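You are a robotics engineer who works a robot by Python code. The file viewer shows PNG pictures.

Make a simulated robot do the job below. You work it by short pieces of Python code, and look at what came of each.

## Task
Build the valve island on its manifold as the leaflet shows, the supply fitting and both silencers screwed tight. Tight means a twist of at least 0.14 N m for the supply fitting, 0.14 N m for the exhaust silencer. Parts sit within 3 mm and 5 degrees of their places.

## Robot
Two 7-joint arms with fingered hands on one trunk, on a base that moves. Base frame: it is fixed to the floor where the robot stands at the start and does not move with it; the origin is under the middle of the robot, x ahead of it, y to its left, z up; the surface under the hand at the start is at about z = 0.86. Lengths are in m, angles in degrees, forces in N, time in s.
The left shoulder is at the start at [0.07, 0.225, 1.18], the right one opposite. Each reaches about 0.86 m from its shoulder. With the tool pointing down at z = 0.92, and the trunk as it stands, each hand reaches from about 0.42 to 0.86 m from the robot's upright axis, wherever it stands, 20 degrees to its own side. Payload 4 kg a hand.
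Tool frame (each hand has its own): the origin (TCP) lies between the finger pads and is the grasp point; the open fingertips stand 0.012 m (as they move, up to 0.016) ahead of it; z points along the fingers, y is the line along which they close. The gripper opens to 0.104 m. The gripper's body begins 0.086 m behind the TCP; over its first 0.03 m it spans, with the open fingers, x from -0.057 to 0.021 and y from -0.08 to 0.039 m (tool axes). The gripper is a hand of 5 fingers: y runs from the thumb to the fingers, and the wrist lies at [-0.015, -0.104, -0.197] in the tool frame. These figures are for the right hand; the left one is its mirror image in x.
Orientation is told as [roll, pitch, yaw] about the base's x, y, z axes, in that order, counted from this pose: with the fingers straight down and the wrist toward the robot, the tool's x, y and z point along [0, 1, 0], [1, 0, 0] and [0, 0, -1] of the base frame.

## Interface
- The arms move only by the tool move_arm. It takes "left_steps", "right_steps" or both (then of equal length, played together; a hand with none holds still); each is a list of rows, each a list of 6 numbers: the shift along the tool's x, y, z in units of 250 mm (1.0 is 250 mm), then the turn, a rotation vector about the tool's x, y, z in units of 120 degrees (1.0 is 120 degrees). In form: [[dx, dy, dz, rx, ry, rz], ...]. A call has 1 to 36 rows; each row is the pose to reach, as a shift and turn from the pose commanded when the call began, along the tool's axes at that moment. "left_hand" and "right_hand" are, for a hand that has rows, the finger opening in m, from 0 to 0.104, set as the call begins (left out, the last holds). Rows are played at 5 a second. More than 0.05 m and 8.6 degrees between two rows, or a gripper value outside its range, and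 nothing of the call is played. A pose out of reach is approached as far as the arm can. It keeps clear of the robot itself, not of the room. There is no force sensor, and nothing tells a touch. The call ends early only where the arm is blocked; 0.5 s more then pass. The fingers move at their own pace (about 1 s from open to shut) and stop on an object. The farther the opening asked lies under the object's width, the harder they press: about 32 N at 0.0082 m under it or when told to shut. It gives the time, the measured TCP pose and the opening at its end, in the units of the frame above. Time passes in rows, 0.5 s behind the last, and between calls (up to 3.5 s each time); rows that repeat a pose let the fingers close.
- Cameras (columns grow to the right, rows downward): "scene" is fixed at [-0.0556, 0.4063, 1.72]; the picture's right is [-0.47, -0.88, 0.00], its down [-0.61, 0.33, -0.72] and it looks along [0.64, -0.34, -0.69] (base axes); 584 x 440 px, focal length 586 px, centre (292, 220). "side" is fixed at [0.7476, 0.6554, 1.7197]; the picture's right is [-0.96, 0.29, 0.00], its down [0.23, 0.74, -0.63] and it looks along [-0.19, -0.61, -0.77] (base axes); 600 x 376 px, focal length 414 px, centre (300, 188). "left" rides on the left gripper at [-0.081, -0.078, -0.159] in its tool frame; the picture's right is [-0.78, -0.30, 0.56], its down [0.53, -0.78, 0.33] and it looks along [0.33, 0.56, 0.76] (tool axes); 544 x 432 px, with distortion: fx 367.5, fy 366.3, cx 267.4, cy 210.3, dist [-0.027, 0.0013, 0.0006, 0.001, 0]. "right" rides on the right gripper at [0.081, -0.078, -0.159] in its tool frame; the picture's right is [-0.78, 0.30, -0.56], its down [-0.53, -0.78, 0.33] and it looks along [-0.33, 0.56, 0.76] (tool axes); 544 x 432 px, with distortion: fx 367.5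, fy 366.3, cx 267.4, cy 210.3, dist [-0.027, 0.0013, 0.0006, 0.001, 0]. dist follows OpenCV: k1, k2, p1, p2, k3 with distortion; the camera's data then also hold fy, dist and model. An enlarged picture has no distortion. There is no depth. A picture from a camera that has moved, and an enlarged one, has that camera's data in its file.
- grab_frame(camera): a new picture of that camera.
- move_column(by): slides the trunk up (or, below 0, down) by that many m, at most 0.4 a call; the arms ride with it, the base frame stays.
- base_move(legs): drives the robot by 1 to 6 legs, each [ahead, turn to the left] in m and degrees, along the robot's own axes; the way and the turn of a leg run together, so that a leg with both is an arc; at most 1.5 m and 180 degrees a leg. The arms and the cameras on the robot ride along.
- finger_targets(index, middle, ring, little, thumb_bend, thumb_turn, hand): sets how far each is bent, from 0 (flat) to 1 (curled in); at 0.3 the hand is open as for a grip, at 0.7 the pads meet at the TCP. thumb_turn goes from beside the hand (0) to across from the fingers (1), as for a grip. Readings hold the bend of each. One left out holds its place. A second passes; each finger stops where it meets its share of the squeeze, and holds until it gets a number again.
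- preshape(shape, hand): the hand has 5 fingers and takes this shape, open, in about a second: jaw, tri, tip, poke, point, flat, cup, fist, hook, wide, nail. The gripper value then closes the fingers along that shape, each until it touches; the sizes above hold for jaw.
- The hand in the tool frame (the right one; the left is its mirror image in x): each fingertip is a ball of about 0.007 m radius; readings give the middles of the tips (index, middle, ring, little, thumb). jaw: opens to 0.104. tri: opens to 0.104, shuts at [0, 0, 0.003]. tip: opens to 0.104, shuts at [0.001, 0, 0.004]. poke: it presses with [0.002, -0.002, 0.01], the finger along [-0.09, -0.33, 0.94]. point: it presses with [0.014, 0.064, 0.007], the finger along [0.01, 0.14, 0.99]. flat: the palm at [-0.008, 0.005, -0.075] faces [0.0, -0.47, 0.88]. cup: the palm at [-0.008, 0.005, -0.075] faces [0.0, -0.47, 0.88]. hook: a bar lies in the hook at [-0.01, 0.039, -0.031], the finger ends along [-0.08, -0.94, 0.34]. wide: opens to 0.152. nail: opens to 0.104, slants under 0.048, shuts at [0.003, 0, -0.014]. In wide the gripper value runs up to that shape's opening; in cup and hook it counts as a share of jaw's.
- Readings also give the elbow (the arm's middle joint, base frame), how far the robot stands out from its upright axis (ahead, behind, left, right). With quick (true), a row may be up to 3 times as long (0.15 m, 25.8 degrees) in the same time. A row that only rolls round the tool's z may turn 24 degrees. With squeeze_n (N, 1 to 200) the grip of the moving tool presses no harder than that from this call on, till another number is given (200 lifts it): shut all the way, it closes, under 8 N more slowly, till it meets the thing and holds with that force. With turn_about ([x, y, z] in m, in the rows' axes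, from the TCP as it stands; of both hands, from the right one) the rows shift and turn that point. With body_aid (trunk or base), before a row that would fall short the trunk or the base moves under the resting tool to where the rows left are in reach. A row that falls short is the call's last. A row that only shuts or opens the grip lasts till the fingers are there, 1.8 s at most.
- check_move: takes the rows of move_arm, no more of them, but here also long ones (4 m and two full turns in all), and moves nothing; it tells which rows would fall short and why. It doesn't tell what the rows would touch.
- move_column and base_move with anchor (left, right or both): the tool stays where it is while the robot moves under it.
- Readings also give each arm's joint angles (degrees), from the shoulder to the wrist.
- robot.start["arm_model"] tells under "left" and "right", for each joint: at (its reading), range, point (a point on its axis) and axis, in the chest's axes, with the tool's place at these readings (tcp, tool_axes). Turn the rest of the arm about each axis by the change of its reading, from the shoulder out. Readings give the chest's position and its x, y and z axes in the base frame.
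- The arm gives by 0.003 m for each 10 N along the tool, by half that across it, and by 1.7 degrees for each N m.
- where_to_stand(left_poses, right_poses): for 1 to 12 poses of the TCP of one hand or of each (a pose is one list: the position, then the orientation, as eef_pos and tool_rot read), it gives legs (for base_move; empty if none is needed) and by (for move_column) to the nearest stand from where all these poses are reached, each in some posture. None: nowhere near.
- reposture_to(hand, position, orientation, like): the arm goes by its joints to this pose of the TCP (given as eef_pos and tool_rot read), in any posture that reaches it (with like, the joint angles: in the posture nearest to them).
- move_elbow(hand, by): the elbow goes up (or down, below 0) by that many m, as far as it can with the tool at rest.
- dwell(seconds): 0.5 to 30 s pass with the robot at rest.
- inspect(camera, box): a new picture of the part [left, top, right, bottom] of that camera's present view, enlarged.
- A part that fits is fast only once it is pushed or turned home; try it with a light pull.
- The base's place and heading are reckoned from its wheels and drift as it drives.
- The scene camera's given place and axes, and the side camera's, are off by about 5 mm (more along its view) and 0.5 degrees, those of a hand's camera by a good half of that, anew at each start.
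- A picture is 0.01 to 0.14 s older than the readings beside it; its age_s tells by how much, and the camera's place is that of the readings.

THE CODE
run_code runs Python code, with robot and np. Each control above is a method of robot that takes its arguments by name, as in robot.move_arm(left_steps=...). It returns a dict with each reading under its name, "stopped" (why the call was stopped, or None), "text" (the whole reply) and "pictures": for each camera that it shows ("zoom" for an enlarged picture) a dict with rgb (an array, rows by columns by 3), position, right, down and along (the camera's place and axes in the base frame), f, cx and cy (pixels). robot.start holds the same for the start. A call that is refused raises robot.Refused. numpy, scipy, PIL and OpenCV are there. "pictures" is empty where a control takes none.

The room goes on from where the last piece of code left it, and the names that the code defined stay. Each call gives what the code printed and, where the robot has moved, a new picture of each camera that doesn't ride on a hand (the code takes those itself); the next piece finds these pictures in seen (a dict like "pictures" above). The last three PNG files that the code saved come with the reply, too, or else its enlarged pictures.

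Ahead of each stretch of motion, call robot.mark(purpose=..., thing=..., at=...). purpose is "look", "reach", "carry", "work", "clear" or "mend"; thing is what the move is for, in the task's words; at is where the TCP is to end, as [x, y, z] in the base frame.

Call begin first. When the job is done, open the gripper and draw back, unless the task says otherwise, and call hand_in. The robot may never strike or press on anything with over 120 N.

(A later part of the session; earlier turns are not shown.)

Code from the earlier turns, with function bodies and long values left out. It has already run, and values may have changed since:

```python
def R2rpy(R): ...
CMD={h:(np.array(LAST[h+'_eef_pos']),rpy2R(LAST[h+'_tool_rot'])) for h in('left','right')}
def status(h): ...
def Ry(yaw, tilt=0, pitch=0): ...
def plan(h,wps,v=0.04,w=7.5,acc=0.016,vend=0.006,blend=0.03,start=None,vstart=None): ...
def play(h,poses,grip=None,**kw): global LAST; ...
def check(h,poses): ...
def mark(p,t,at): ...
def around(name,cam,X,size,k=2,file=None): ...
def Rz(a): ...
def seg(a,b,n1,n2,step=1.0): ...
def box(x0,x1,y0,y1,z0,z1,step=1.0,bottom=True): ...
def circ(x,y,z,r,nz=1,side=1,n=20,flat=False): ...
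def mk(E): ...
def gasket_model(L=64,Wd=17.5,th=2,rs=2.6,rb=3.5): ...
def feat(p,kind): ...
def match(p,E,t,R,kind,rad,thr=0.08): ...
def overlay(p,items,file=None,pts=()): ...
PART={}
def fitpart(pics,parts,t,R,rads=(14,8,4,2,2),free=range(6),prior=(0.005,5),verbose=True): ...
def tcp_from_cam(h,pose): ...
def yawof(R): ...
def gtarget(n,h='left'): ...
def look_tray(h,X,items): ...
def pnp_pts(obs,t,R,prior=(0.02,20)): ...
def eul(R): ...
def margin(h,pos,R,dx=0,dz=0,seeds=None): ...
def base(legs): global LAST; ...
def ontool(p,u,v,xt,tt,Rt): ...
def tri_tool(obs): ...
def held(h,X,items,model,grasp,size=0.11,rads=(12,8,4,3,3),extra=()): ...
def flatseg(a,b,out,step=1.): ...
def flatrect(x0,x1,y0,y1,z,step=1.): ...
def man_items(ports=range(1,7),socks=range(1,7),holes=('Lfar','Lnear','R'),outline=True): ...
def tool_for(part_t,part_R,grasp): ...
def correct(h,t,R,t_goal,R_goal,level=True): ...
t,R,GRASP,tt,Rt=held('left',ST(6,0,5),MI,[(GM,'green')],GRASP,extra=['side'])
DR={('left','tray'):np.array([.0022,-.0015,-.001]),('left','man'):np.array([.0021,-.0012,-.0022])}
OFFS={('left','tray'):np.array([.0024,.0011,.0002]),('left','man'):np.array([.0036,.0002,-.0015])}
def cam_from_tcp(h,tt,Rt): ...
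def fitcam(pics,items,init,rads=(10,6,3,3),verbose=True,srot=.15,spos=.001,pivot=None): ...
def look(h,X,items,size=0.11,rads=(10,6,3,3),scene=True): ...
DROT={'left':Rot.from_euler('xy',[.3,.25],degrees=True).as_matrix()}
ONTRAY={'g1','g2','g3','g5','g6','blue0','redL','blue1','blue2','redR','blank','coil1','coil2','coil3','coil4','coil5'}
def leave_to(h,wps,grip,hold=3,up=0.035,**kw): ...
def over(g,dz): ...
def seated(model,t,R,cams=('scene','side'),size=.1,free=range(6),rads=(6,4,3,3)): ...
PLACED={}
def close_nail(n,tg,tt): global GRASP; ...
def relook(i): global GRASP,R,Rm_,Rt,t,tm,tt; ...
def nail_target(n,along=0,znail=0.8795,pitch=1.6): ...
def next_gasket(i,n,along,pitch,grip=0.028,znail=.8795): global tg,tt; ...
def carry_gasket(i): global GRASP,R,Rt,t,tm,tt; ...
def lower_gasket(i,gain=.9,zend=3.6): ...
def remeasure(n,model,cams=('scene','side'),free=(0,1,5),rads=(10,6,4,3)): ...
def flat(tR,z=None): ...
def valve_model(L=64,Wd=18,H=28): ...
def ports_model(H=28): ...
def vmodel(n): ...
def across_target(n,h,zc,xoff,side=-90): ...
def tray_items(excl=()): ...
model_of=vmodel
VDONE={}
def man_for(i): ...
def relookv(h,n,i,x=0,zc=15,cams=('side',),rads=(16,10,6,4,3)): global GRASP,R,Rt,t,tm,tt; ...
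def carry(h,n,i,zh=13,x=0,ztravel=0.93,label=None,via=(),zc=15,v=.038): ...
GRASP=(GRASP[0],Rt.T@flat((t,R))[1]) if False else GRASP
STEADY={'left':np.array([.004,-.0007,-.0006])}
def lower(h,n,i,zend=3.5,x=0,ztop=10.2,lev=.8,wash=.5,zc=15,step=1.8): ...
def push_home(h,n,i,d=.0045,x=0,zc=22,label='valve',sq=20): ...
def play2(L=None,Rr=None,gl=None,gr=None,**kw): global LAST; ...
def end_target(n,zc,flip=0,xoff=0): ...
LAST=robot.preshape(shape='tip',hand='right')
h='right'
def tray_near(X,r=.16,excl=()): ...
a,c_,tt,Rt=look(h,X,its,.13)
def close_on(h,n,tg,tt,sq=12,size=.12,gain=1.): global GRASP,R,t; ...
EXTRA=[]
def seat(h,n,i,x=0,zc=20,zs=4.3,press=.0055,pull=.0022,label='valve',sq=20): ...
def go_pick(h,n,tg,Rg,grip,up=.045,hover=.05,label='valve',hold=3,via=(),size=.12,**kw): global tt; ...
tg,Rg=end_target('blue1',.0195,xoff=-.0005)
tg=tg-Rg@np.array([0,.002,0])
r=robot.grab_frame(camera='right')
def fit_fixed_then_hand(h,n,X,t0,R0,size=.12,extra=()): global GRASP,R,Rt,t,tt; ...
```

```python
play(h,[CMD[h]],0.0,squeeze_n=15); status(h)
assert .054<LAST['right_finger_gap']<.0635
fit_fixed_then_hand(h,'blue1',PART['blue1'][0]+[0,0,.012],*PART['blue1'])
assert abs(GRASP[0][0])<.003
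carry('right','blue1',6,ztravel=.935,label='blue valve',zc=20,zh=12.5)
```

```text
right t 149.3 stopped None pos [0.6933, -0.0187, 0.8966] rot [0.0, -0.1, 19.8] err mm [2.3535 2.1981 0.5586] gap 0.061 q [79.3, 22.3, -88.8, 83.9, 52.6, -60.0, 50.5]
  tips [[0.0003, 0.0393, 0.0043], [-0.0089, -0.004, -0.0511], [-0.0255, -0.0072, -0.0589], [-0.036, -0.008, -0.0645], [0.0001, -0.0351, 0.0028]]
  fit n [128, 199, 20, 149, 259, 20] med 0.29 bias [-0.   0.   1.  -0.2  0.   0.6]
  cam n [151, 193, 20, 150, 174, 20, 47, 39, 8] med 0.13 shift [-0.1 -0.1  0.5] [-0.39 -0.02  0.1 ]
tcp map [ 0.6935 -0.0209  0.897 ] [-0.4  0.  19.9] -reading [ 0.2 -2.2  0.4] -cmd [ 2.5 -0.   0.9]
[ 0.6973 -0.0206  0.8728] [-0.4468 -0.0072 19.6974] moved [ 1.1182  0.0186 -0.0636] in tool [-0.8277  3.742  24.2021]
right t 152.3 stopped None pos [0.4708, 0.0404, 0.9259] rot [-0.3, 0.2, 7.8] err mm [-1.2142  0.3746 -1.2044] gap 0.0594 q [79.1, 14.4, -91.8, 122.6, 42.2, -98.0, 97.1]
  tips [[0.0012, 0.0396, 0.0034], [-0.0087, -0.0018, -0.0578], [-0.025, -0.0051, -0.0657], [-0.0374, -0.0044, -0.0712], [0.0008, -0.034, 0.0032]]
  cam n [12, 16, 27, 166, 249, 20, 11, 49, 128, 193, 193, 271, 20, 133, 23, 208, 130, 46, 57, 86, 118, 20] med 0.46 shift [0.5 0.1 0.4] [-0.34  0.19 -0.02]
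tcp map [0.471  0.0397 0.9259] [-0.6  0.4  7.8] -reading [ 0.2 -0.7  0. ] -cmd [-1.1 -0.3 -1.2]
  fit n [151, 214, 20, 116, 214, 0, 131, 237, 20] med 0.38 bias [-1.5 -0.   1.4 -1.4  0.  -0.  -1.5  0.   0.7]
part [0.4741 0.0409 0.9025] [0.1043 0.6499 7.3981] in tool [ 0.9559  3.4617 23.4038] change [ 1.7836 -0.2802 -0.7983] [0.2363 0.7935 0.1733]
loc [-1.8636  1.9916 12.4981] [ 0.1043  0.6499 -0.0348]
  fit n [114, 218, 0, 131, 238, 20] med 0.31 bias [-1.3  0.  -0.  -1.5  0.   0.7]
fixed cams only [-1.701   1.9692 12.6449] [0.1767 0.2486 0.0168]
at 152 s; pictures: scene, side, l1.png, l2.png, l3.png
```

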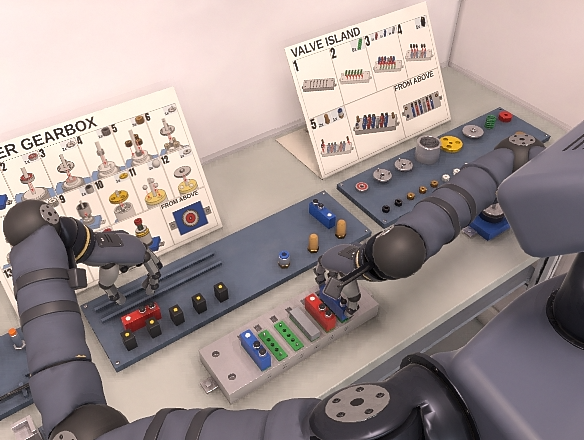

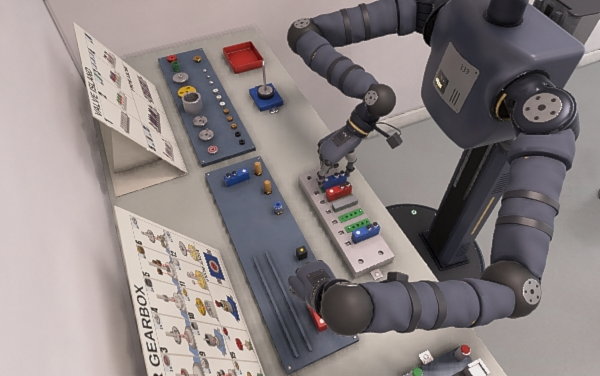

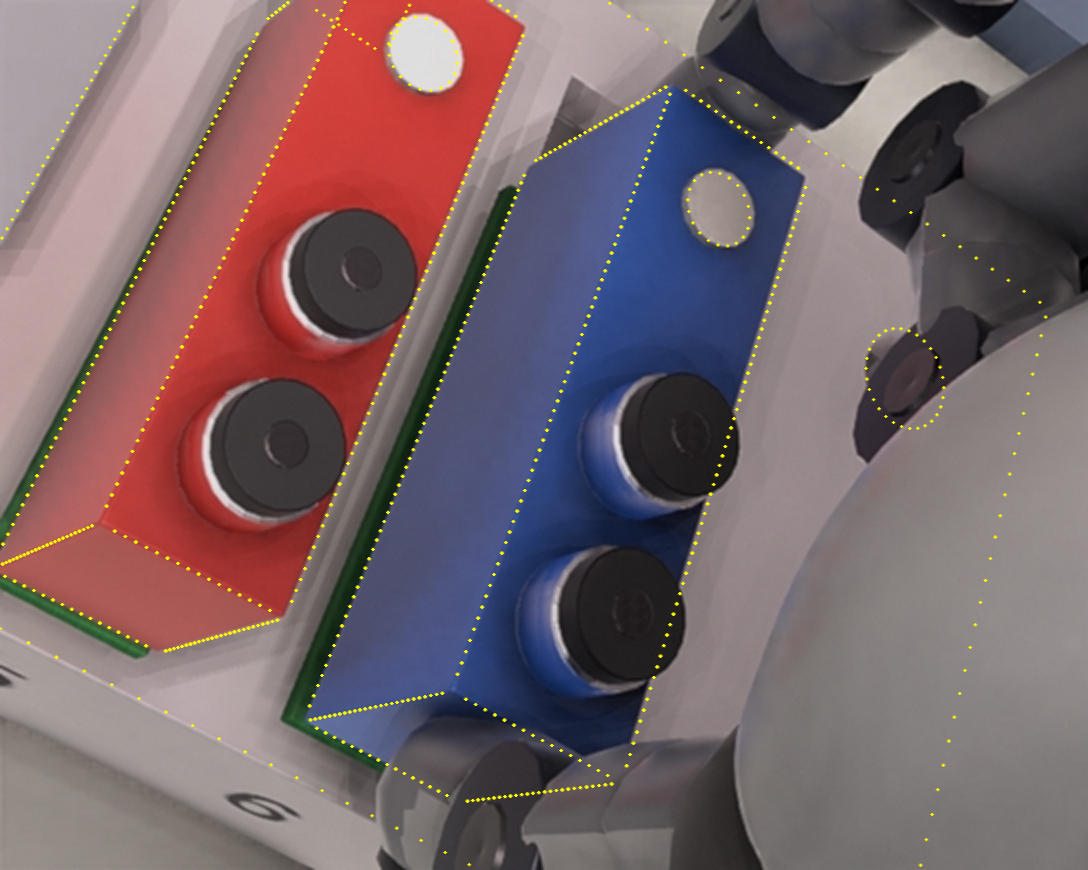

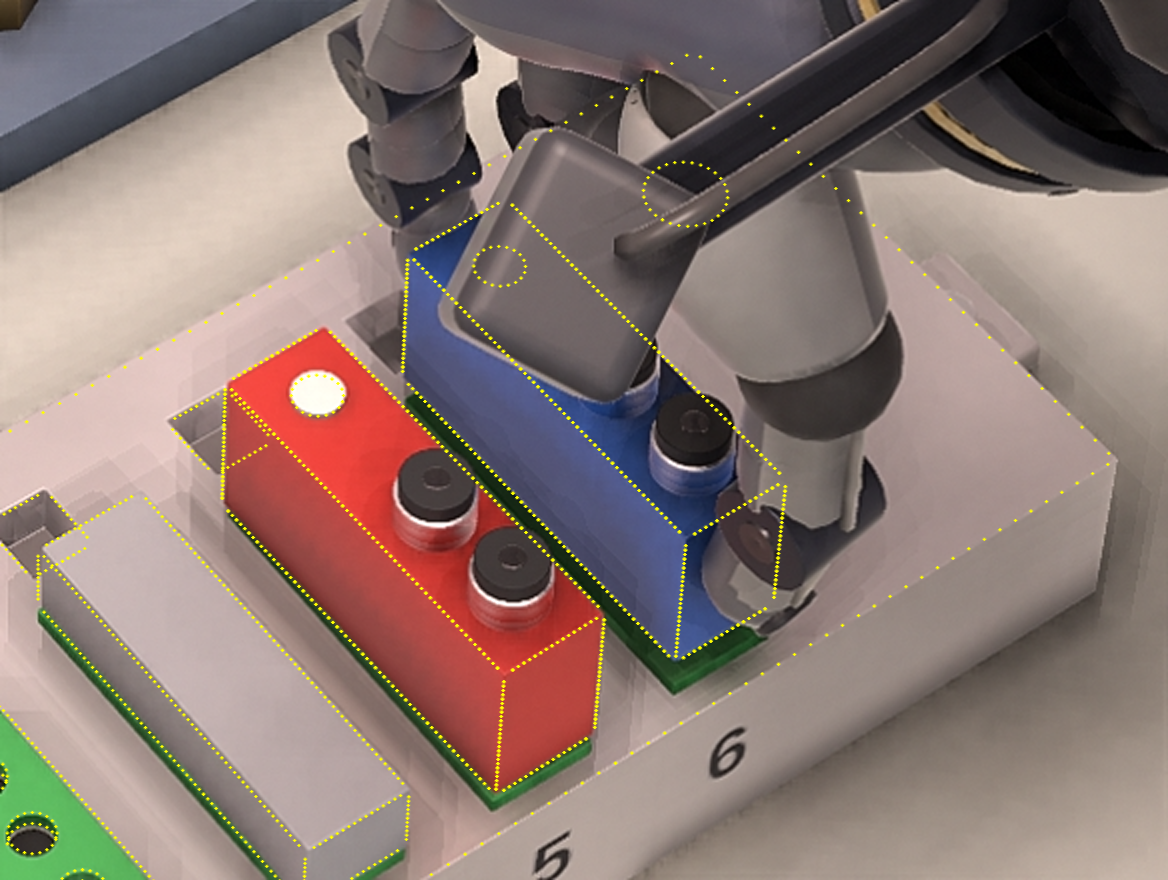

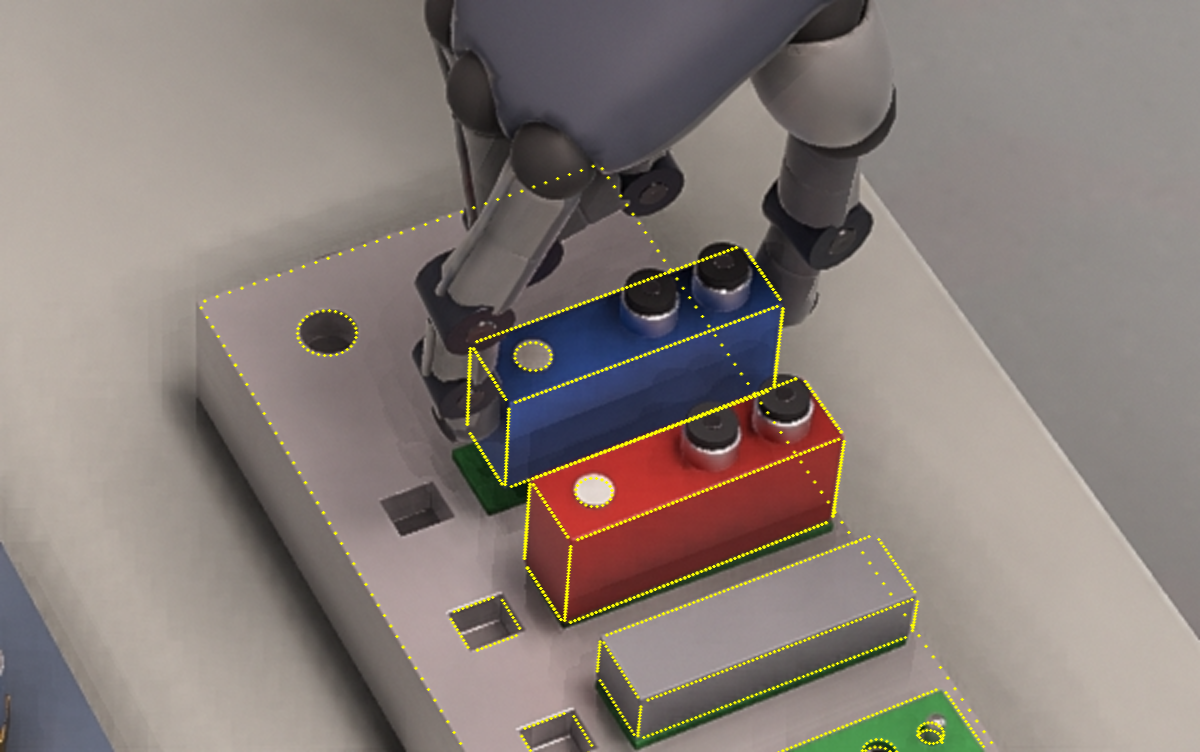

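```python
lower('right','blue1',6,zend=7.0,wash=.7,zc=20,ztop=10.5)
```

```text
right t 153.4 stopped None pos [0.4733, 0.0389, 0.9215] rot [-0.2, -0.4, 7.9] err mm [ 0.4152  0.3964 -0.0767] gap 0.0593 q [79.9, 14.6, -93.2, 122.8, 41.6, -97.0, 98.0]
  tips [[0.0012, 0.0396, 0.0034], [-0.0087, -0.0018, -0.0578], [-0.025, -0.0051, -0.0657], [-0.0374, -0.0044, -0.0712], [0.0008, -0.034, 0.0032]]
  cam n [9, 25, 22, 157, 248, 14, 10, 52, 123, 188, 187, 263, 20, 133, 11, 209, 134, 39, 47, 87, 120, 20] med 0.46 shift [-0.4  0.6 -0.8] [-0.39  0.14 -0.13]
tcp map [0.4728 0.0388 0.9205] [-0.6 -0.2  7.8] -reading [-0.5 -0.1 -1. ] -cmd [-0.1  0.3 -1.1]
  fit n [152, 220, 20, 118, 219, 6, 86, 208, 20] med 0.35 bias [-1.5 -0.   0.8 -1.3 -0.   1.4 -1.2  0.   0.8]
part [0.4763 0.0394 0.8969] [-1.2865  0.0664  7.4532] in tool [ 0.364   3.4816 23.5412] change [-0.5919  0.0199  0.1373] [ 0.0668 -1.4427 -0.0678]
loc [0.0882 0.2527 6.9365] [-1.2865  0.0664  0.0202]
  fit n [118, 220, 6, 86, 215, 20] med 0.29 bias [-1.3  0.   1.3 -1.2  0.   0.8]
fixed cams only [0.2381 0.294  7.1056] [-1.1368 -0.2982  0.0933]
at 153 s; pictures: scene, side, l1.png, l2.png, l3.png
```

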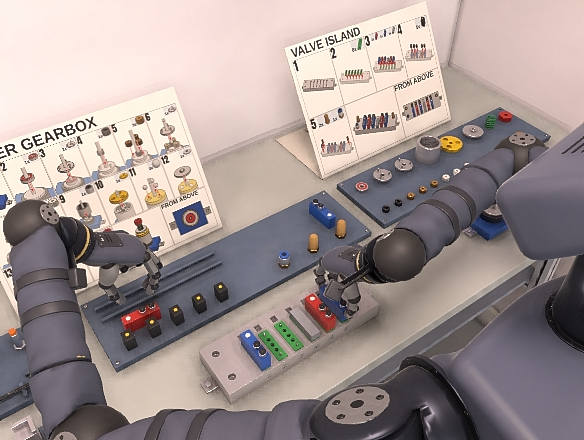

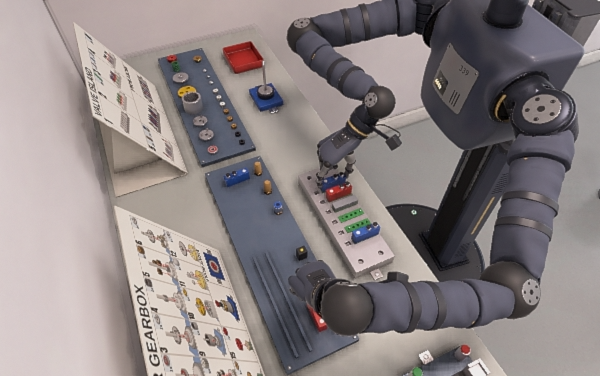

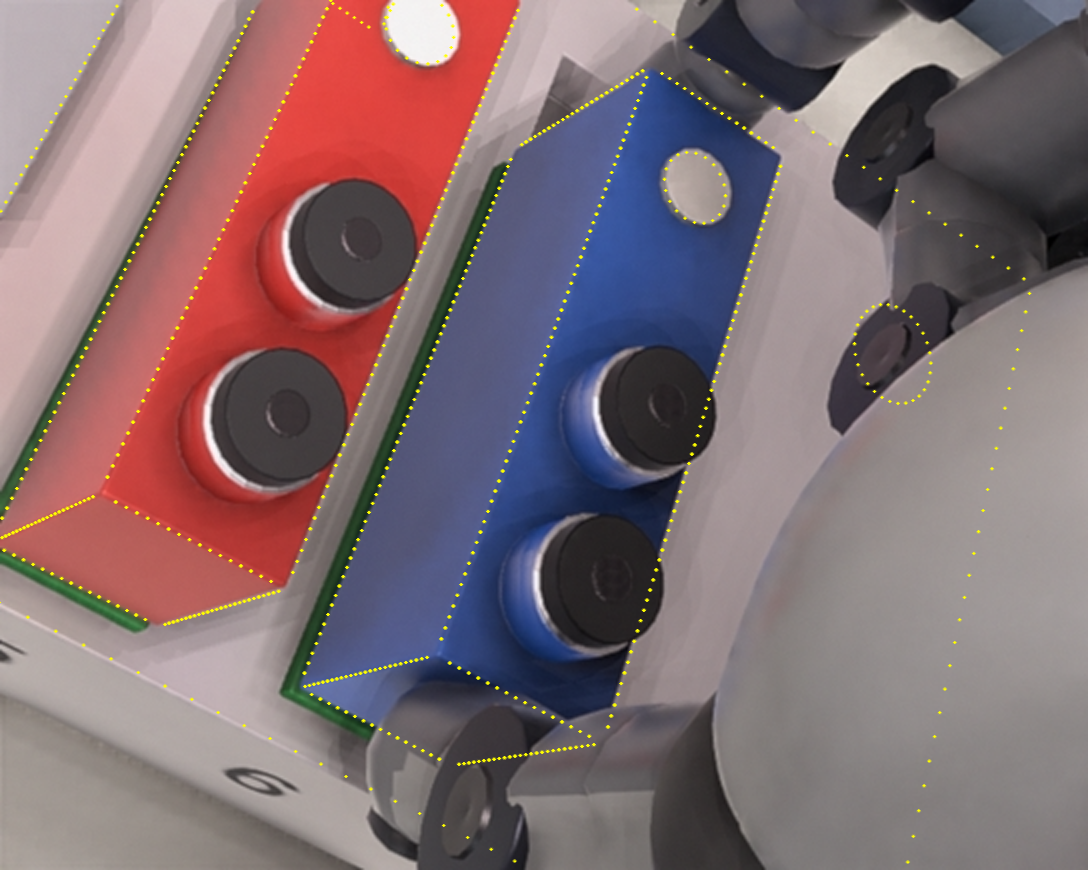

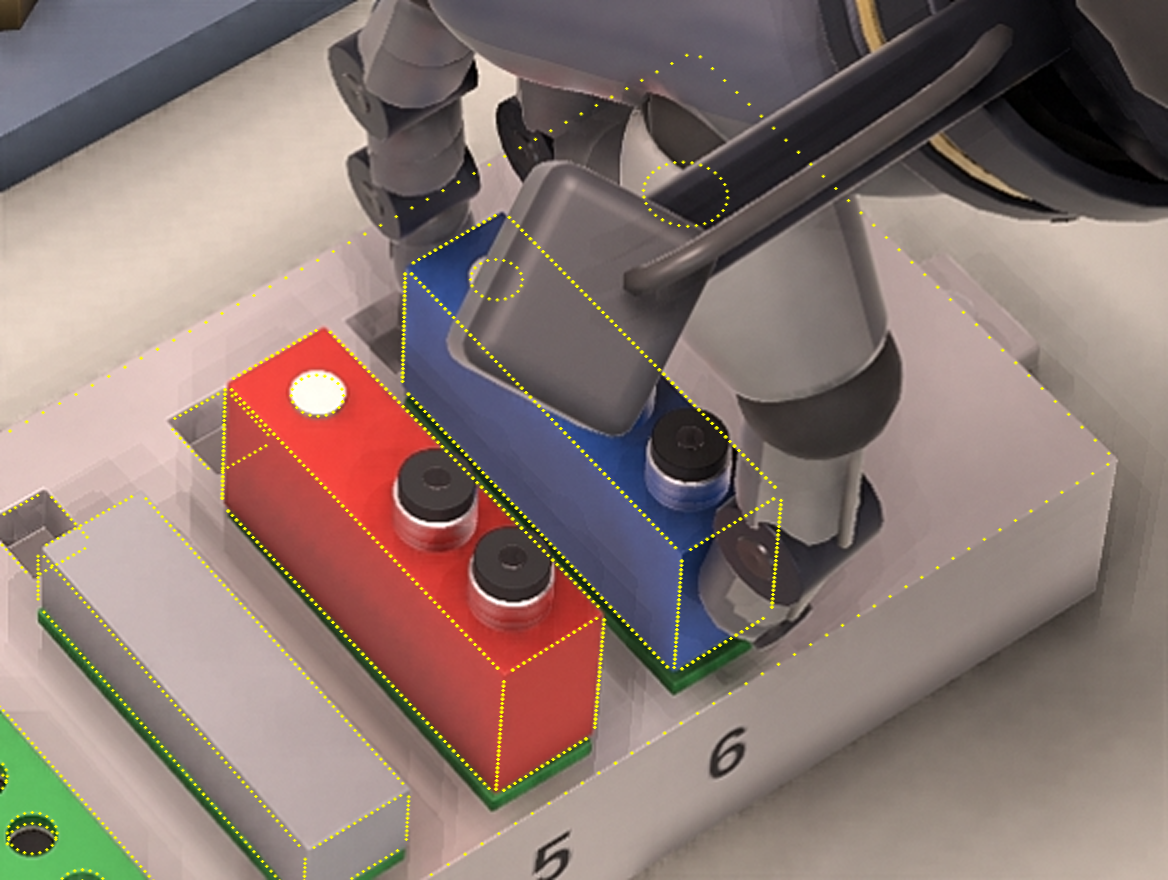

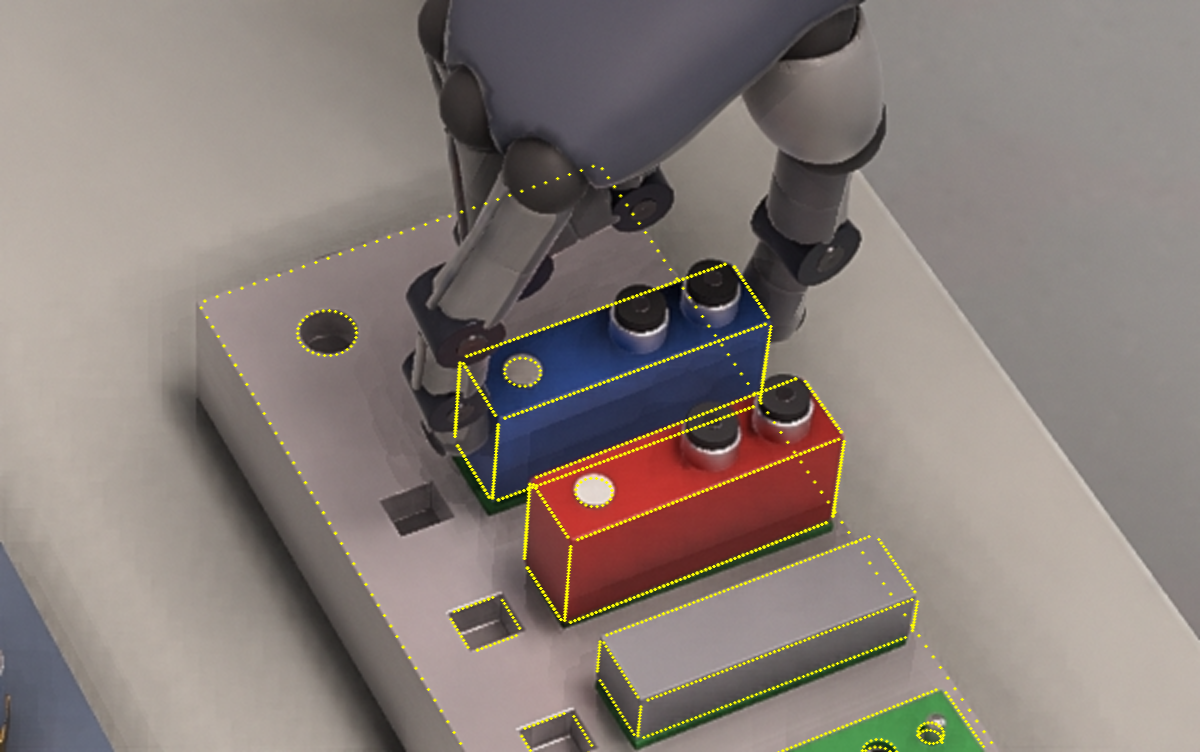

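```python
seat(h,'blue1',6,label='blue valve',zs=4.1)
```

```text
pressed, err [-1.0848  1.1964  5.2365]
right t 155.1 stopped None pos [0.4719, 0.0387, 0.9183] rot [-0.2, -0.2, 7.7] err mm [-0.9848  0.1964 -2.5635] gap 0.0563 q [79.5, 14.7, -93.3, 122.6, 41.3, -96.9, 97.8]
  tips [[0.0005, 0.0384, 0.0045], [-0.0087, -0.0018, -0.0578], [-0.025, -0.0051, -0.0657], [-0.0374, -0.0044, -0.0712], [-0.0006, -0.0349, 0.0025]]
  cam n [16, 22, 154, 242, 17, 8, 40, 116, 186, 182, 258, 20, 135, 12, 209, 137, 39, 46, 89, 123, 20] med 0.46 shift [ 1.5  0.5 -0.3] [-0.42  0.07  0.08]
tcp map [0.4731 0.0386 0.9175] [-0.6 -0.1  7.8] -reading [ 1.2 -0.1 -0.8] -cmd [ 0.2  0.1 -3.4]
  fit n [150, 212, 20, 111, 204, 3, 82, 204, 20] med 0.5 bias [-1.9  0.   1.4 -1.5  0.   1.5 -1.1  0.   0.6]
part [0.476  0.0392 0.8937] [0.3029 0.158  8.4648] in tool [ 0.4336  2.9689 23.7606] change [ 0.0696 -0.5127  0.2194] [-0.0458  1.6407 -0.9989]
loc [-0.1668  0.0774  3.72  ] [0.3029 0.158  1.0319]
  fit n [113, 209, 3, 82, 206, 20] med 0.39 bias [-1.5 -0.   1.4 -1.2  0.   0.7]
fixed cams only [-0.0006  0.0681  3.8447] [ 0.2091 -0.1757  1.0266]
at 155 s; pictures: scene, side, l1.png, l2.png, l3.png
```

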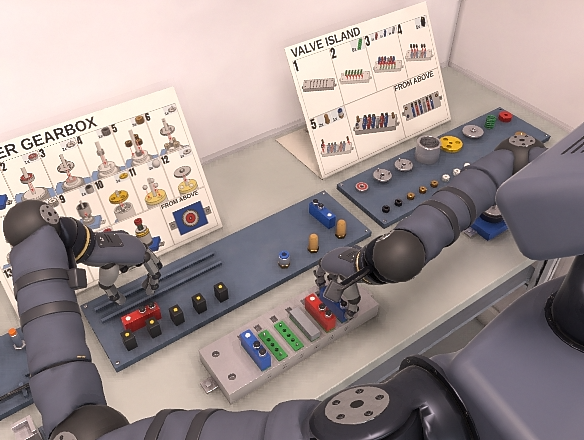

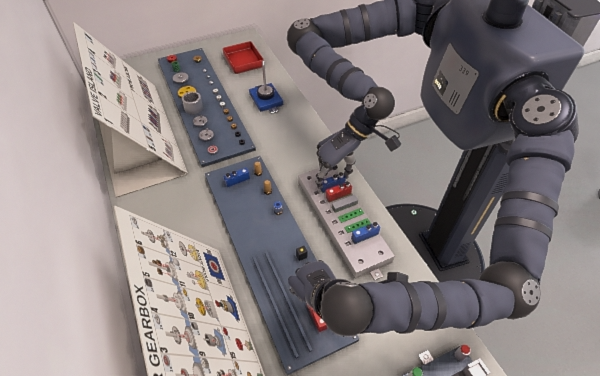

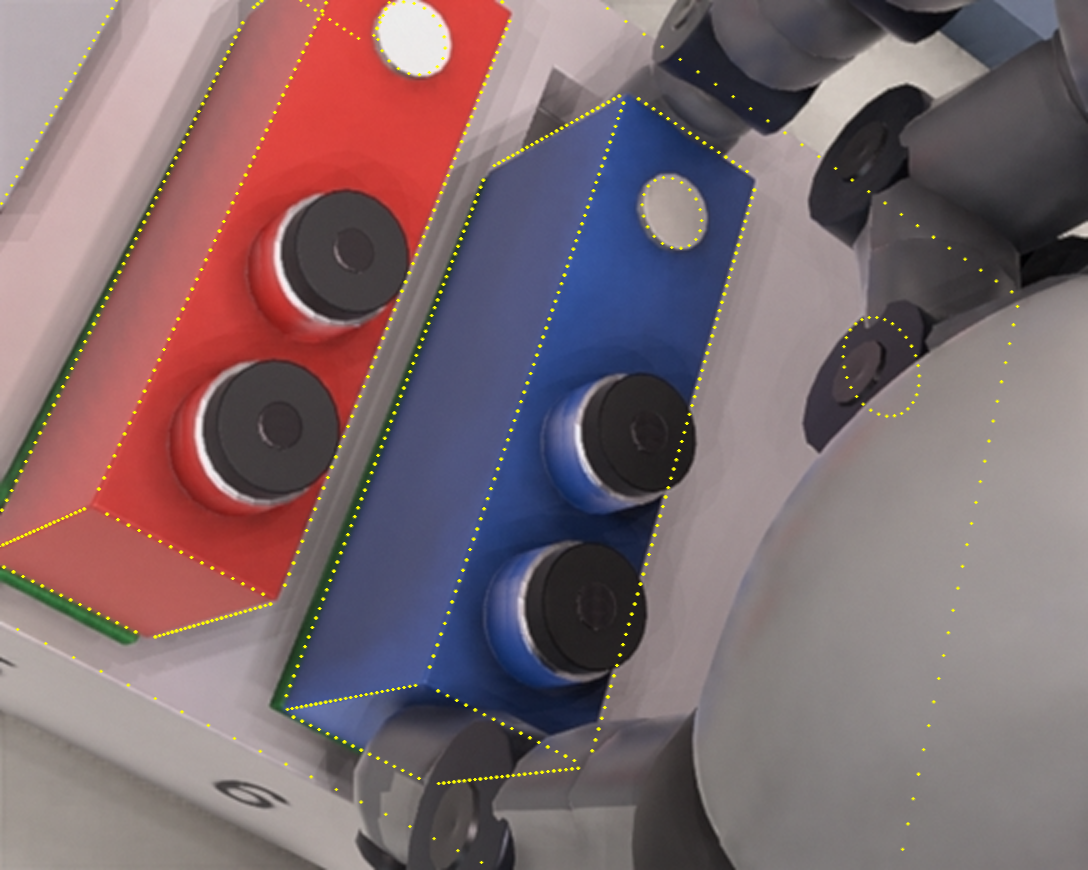

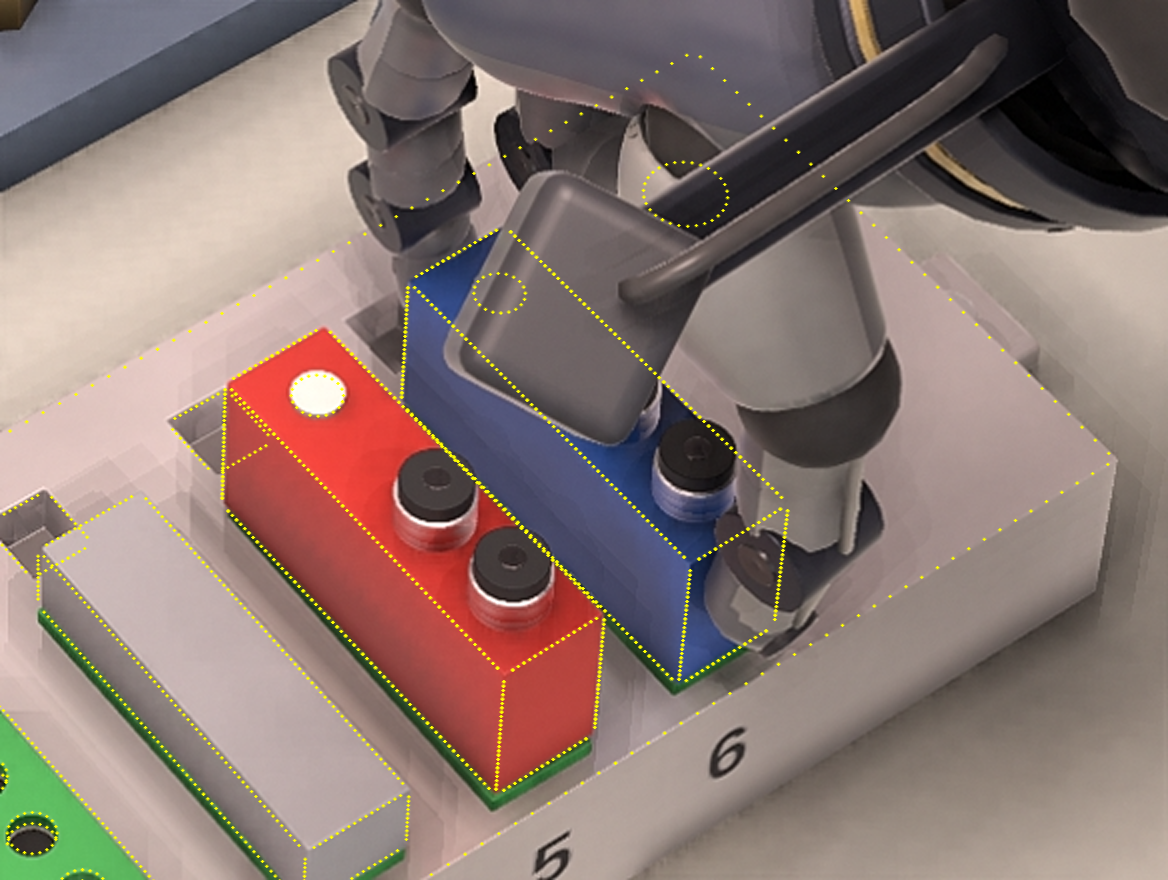

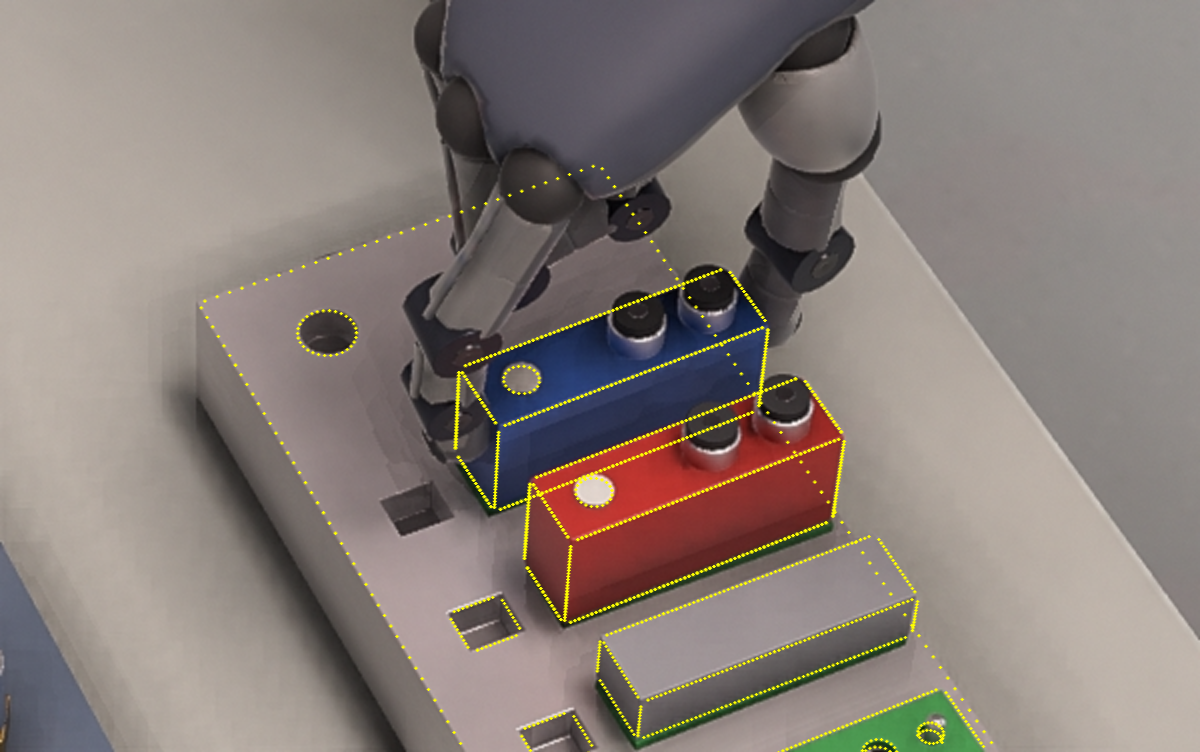

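```python
VDONE[6]='blue1'; PLACED['V6']=flat((t,R))
remeasure('blue2',vmodel('blue2'))
t_,R_=PART['blue2']; Rg=Ry(yawof(R_)+90); print(R2rpy(Rg))
tg=t_+[0,0,.0228]-Rg@np.array([0,0,.0035])
g=(tg-OFFS[h,'tray'],Rg); p0,Rc=CMD[h]
ps=[(p0,Rc)]*3+plan(h,[(p0+[0,0,.05],Rc),over(g,.05)],vstart=.004,blend=.025,w=8.2)
ps2=plan(h,[g],start=ps[-1],vend=.003)
print(len(ps),check(h,ps+ps2))
mark('reach','blue valve',tg)
if check(h,ps+ps2).startswith('every row'):
    play(h,ps,0.080); LAST=robot.preshape(shape='tri',hand='right'); status(h)
    X=t_+[0,0,.03]; its=tray_near(X); a,c_,tt,Rt=look(h,X,its,.15,rads=(16,10,6,3)); s_=around('a_s','side',X,.15)
    tp=tt+np.array(LAST[h+'_fingertips'])@Rt.T; B=[(tp[0],.007),(tp[1],.007),(tp[4],.0085)]
    overlay(a,its,'l1.png',B);overlay(c_,its,'l2.png',B);overlay(s_,its,'l3.png',B)
```

```text
fit n [178, 276, 20, 186, 250, 20] med 0.4 bias [-0.4 -0.   0.7 -0.2  0.   0.6]
blue2 [ 0.704  -0.0678  0.8728] -169.397304467201 moved [-0.0127  0.0122  0.    ]
[  0.       0.     -79.3973]
18 every row is in reach
right fingertips at the last pose, as now bent (base frame): [[0.711, -0.104, 0.895], [0.693, -0.066, 0.957], [0.677, -0.067, 0.965], [0.665, -0.068, 0.97], [0.696, -0.032, 0.896]]
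right t 160.9 stopped None pos [0.7034, -0.0674, 0.9478] rot [-0.2, -0.2, -79.3] err mm [ 1.6805  0.3486 -0.7598] gap 0.0965 q [89.0, -2.2, -96.2, 48.4, 64.1, -108.4, 126.3]
  tips [[0.0085, 0.0588, 0.0035], [-0.0108, 0.0549, 0.0043], [-0.0254, -0.0077, -0.0547], [-0.0351, -0.008, -0.0623], [-0.0001, -0.0598, 0.001]]
  cam n [198, 265, 20, 196, 220, 20] med 0.21 shift [ 1.7  1.2 -0.8] [ 0.29  0.16 -0.07]
tcp map [ 0.7054 -0.0683  0.947 ] [ -0.3   0.1 -79.4] -reading [ 2.  -0.9 -0.8] -cmd [ 3.6 -0.6 -1.5]
at 161 s; pictures: scene, side, l1.png, l2.png, l3.png
```

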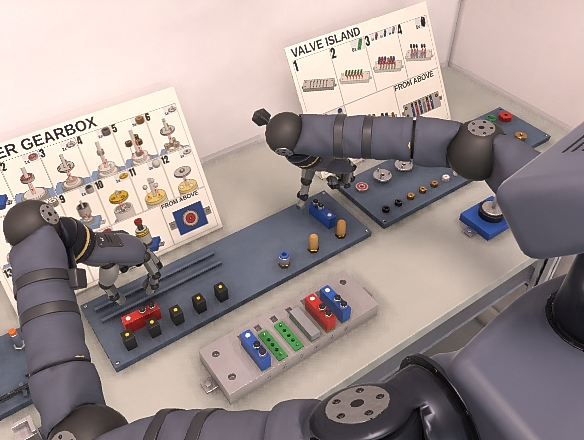

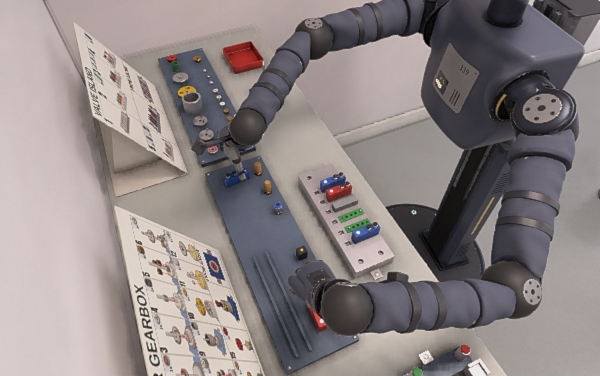

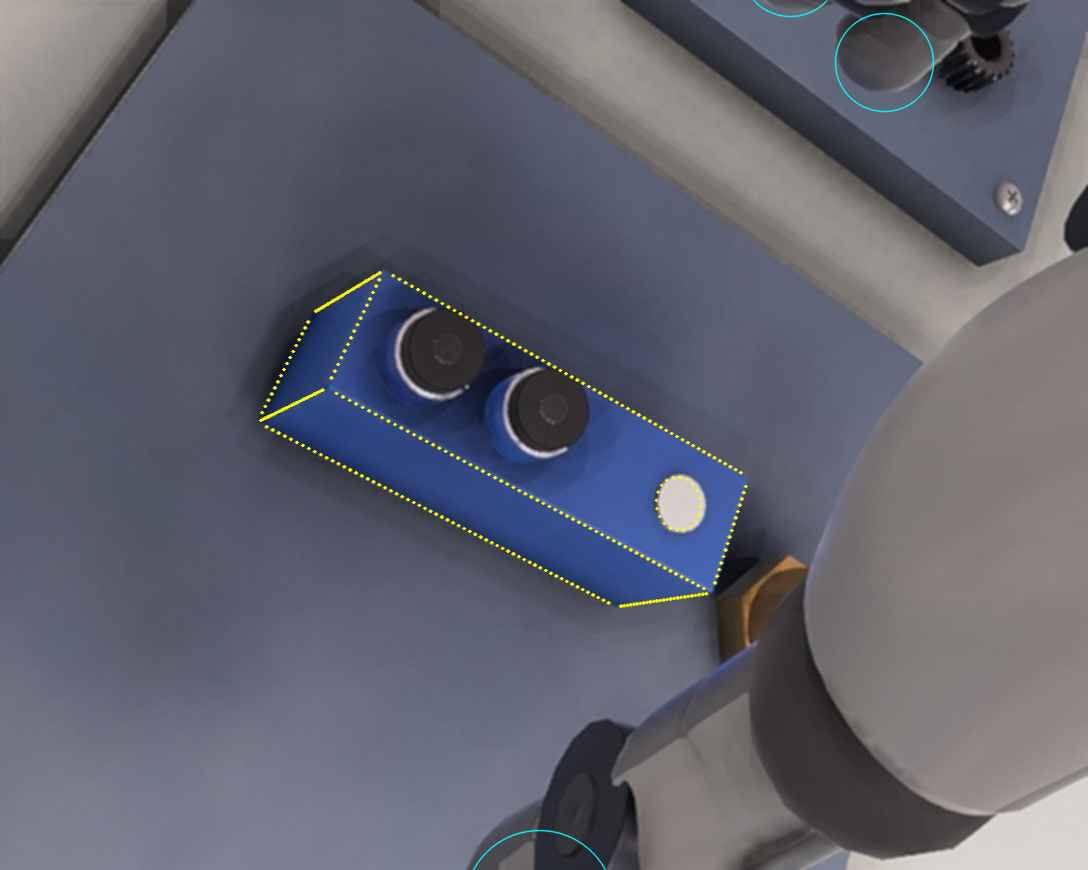

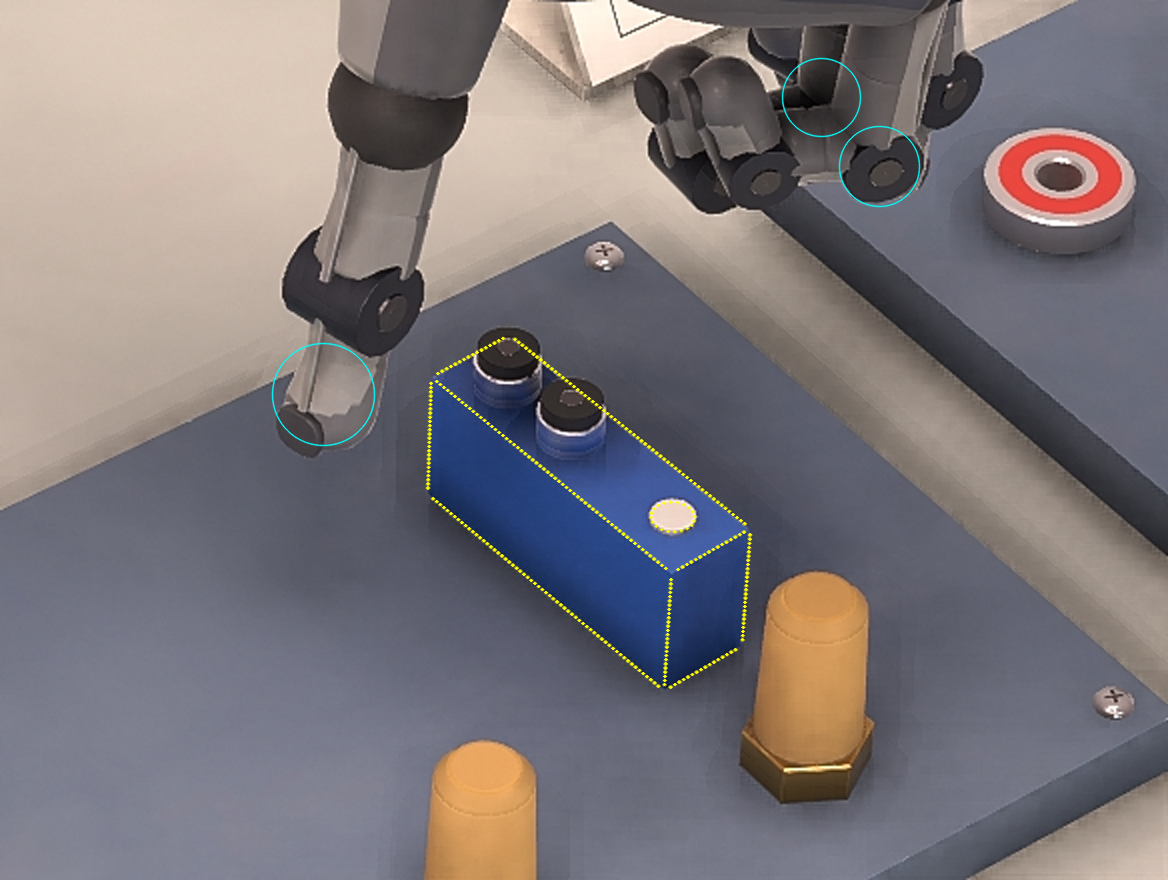

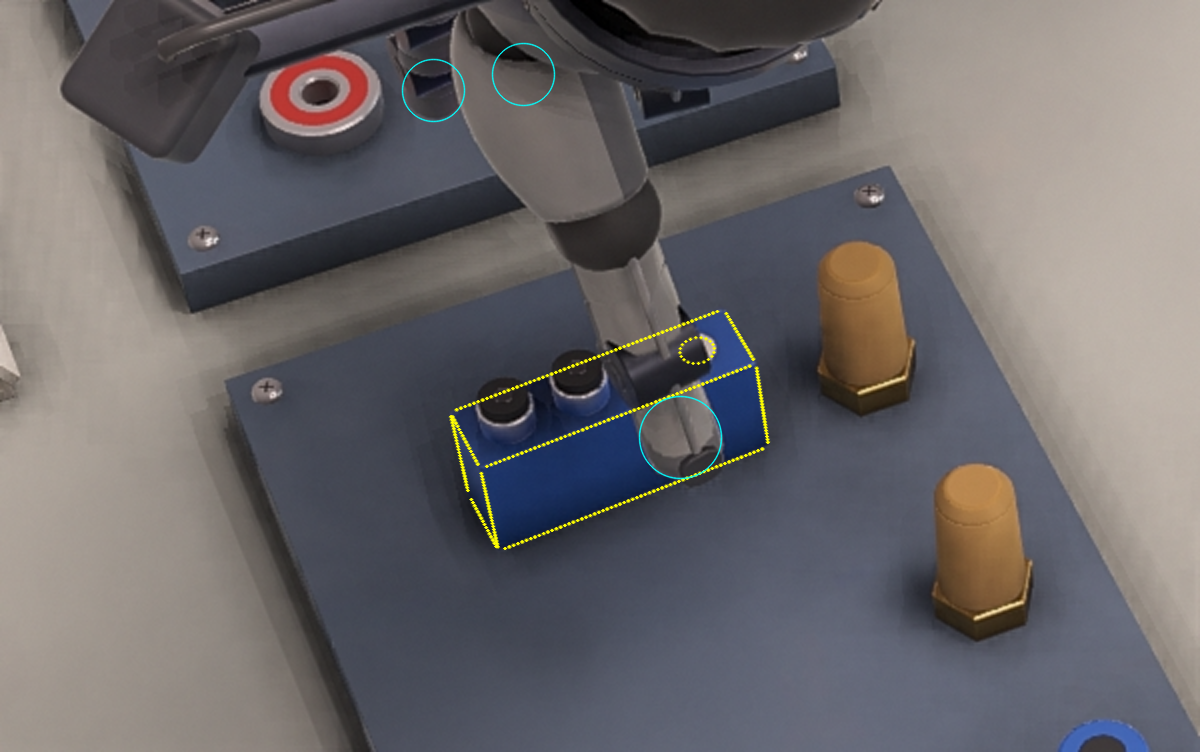

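```python
DR[h,'tray']=np.array([.002,-.0009,-.0007])
g=(tg-np.array([.003,-.0005,-.001])-Rg@np.array([0,.001,0]),Rg)
play(h,plan(h,[g],vend=.003,vstart=.005),0.038); status(h)
X=PART['blue2'][0]+[0,0,.015]; its=tray_near(X); a,c_,tt,Rt=look(h,X,its,.12); print('to go',(tg-tt)*1000)
def close_on(h,n,tg,tt,sq=15,size=.12,gain=.8,tol=.0022):
    p0,Rc=CMD[h]; p1=p0+(tg-tt)*gain
    if np.linalg.norm(tg-tt)>tol: play(h,[(p1,Rc)]*2,0.0,squeeze_n=sq)
    play(h,[CMD[h]],0.0,squeeze_n=sq); status(h); ONTRAY.discard(n)
    fit_fixed_then_hand(h,n,PART[n][0]+[0,0,.012],*PART[n],size=size)
assert np.linalg.norm(tg-tt)<.004
close_on(h,'blue2',tg,tt)
```

```text
right t 162.2 stopped None pos [0.7024, -0.0665, 0.9004] rot [-0.2, -0.2, -79.3] err mm [ 1.5453 -0.2019  0.2753] gap 0.0432 q [84.3, -3.3, -97.1, 46.1, 61.6, -105.0, 127.4]
  tips [[0.0089, 0.0282, 0.0042], [-0.0082, 0.0279, 0.0044], [-0.0249, -0.0081, -0.056], [-0.0351, -0.008, -0.0623], [0.0003, -0.029, 0.0024]]
  cam n [151, 175, 10, 146, 92, 9] med 0.25 shift [0.3 1.6 1.6] [ 0.05  0.11 -0.02]
tcp map [ 0.7047 -0.0658  0.9013] [ -0.3  -0.1 -79.3] -reading [2.3 0.7 0.9] -cmd [3.8 0.5 1.2]
to go [-0.6458 -1.9602 -2.1744]
right t 163.8 stopped None pos [0.7018, -0.0666, 0.8977] rot [-0.2, -0.2, -79.3] err mm [ 1.4619  1.2662 -0.6852] gap 0.0132 q [84.2, -3.1, -97.1, 46.4, 61.5, -104.9, 127.6]
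  tips [[0.0087, 0.0108, 0.0034], [-0.0086, 0.0121, 0.0042], [-0.0252, -0.0068, -0.0602], [-0.0365, -0.0075, -0.066], [0.0002, -0.0165, 0.0021]]
  fit n [140, 215, 20, 165, 106, 13] med 0.25 bias [-0.   0.   1.  -0.1  0.   0.9]
  cam n [109, 159, 108, 124] med 0.32 shift [0.3 0.3 1.7] [-0.19 -0.04  0.08]
tcp map [ 0.7042 -0.0667  0.8991] [ -0.2  -0.4 -79.2] -reading [ 2.4 -0.1  1.4] -cmd [3.8 1.1 0.7]
[ 0.7037 -0.0664  0.8731] [  -0.2987    0.0645 -167.3675] moved [-0.2989  1.3879  0.2659] in tool [-0.2798 -0.5989 26.037 ]
at 164 s; pictures: scene, side, l1.png, l2.png, l3.png
```

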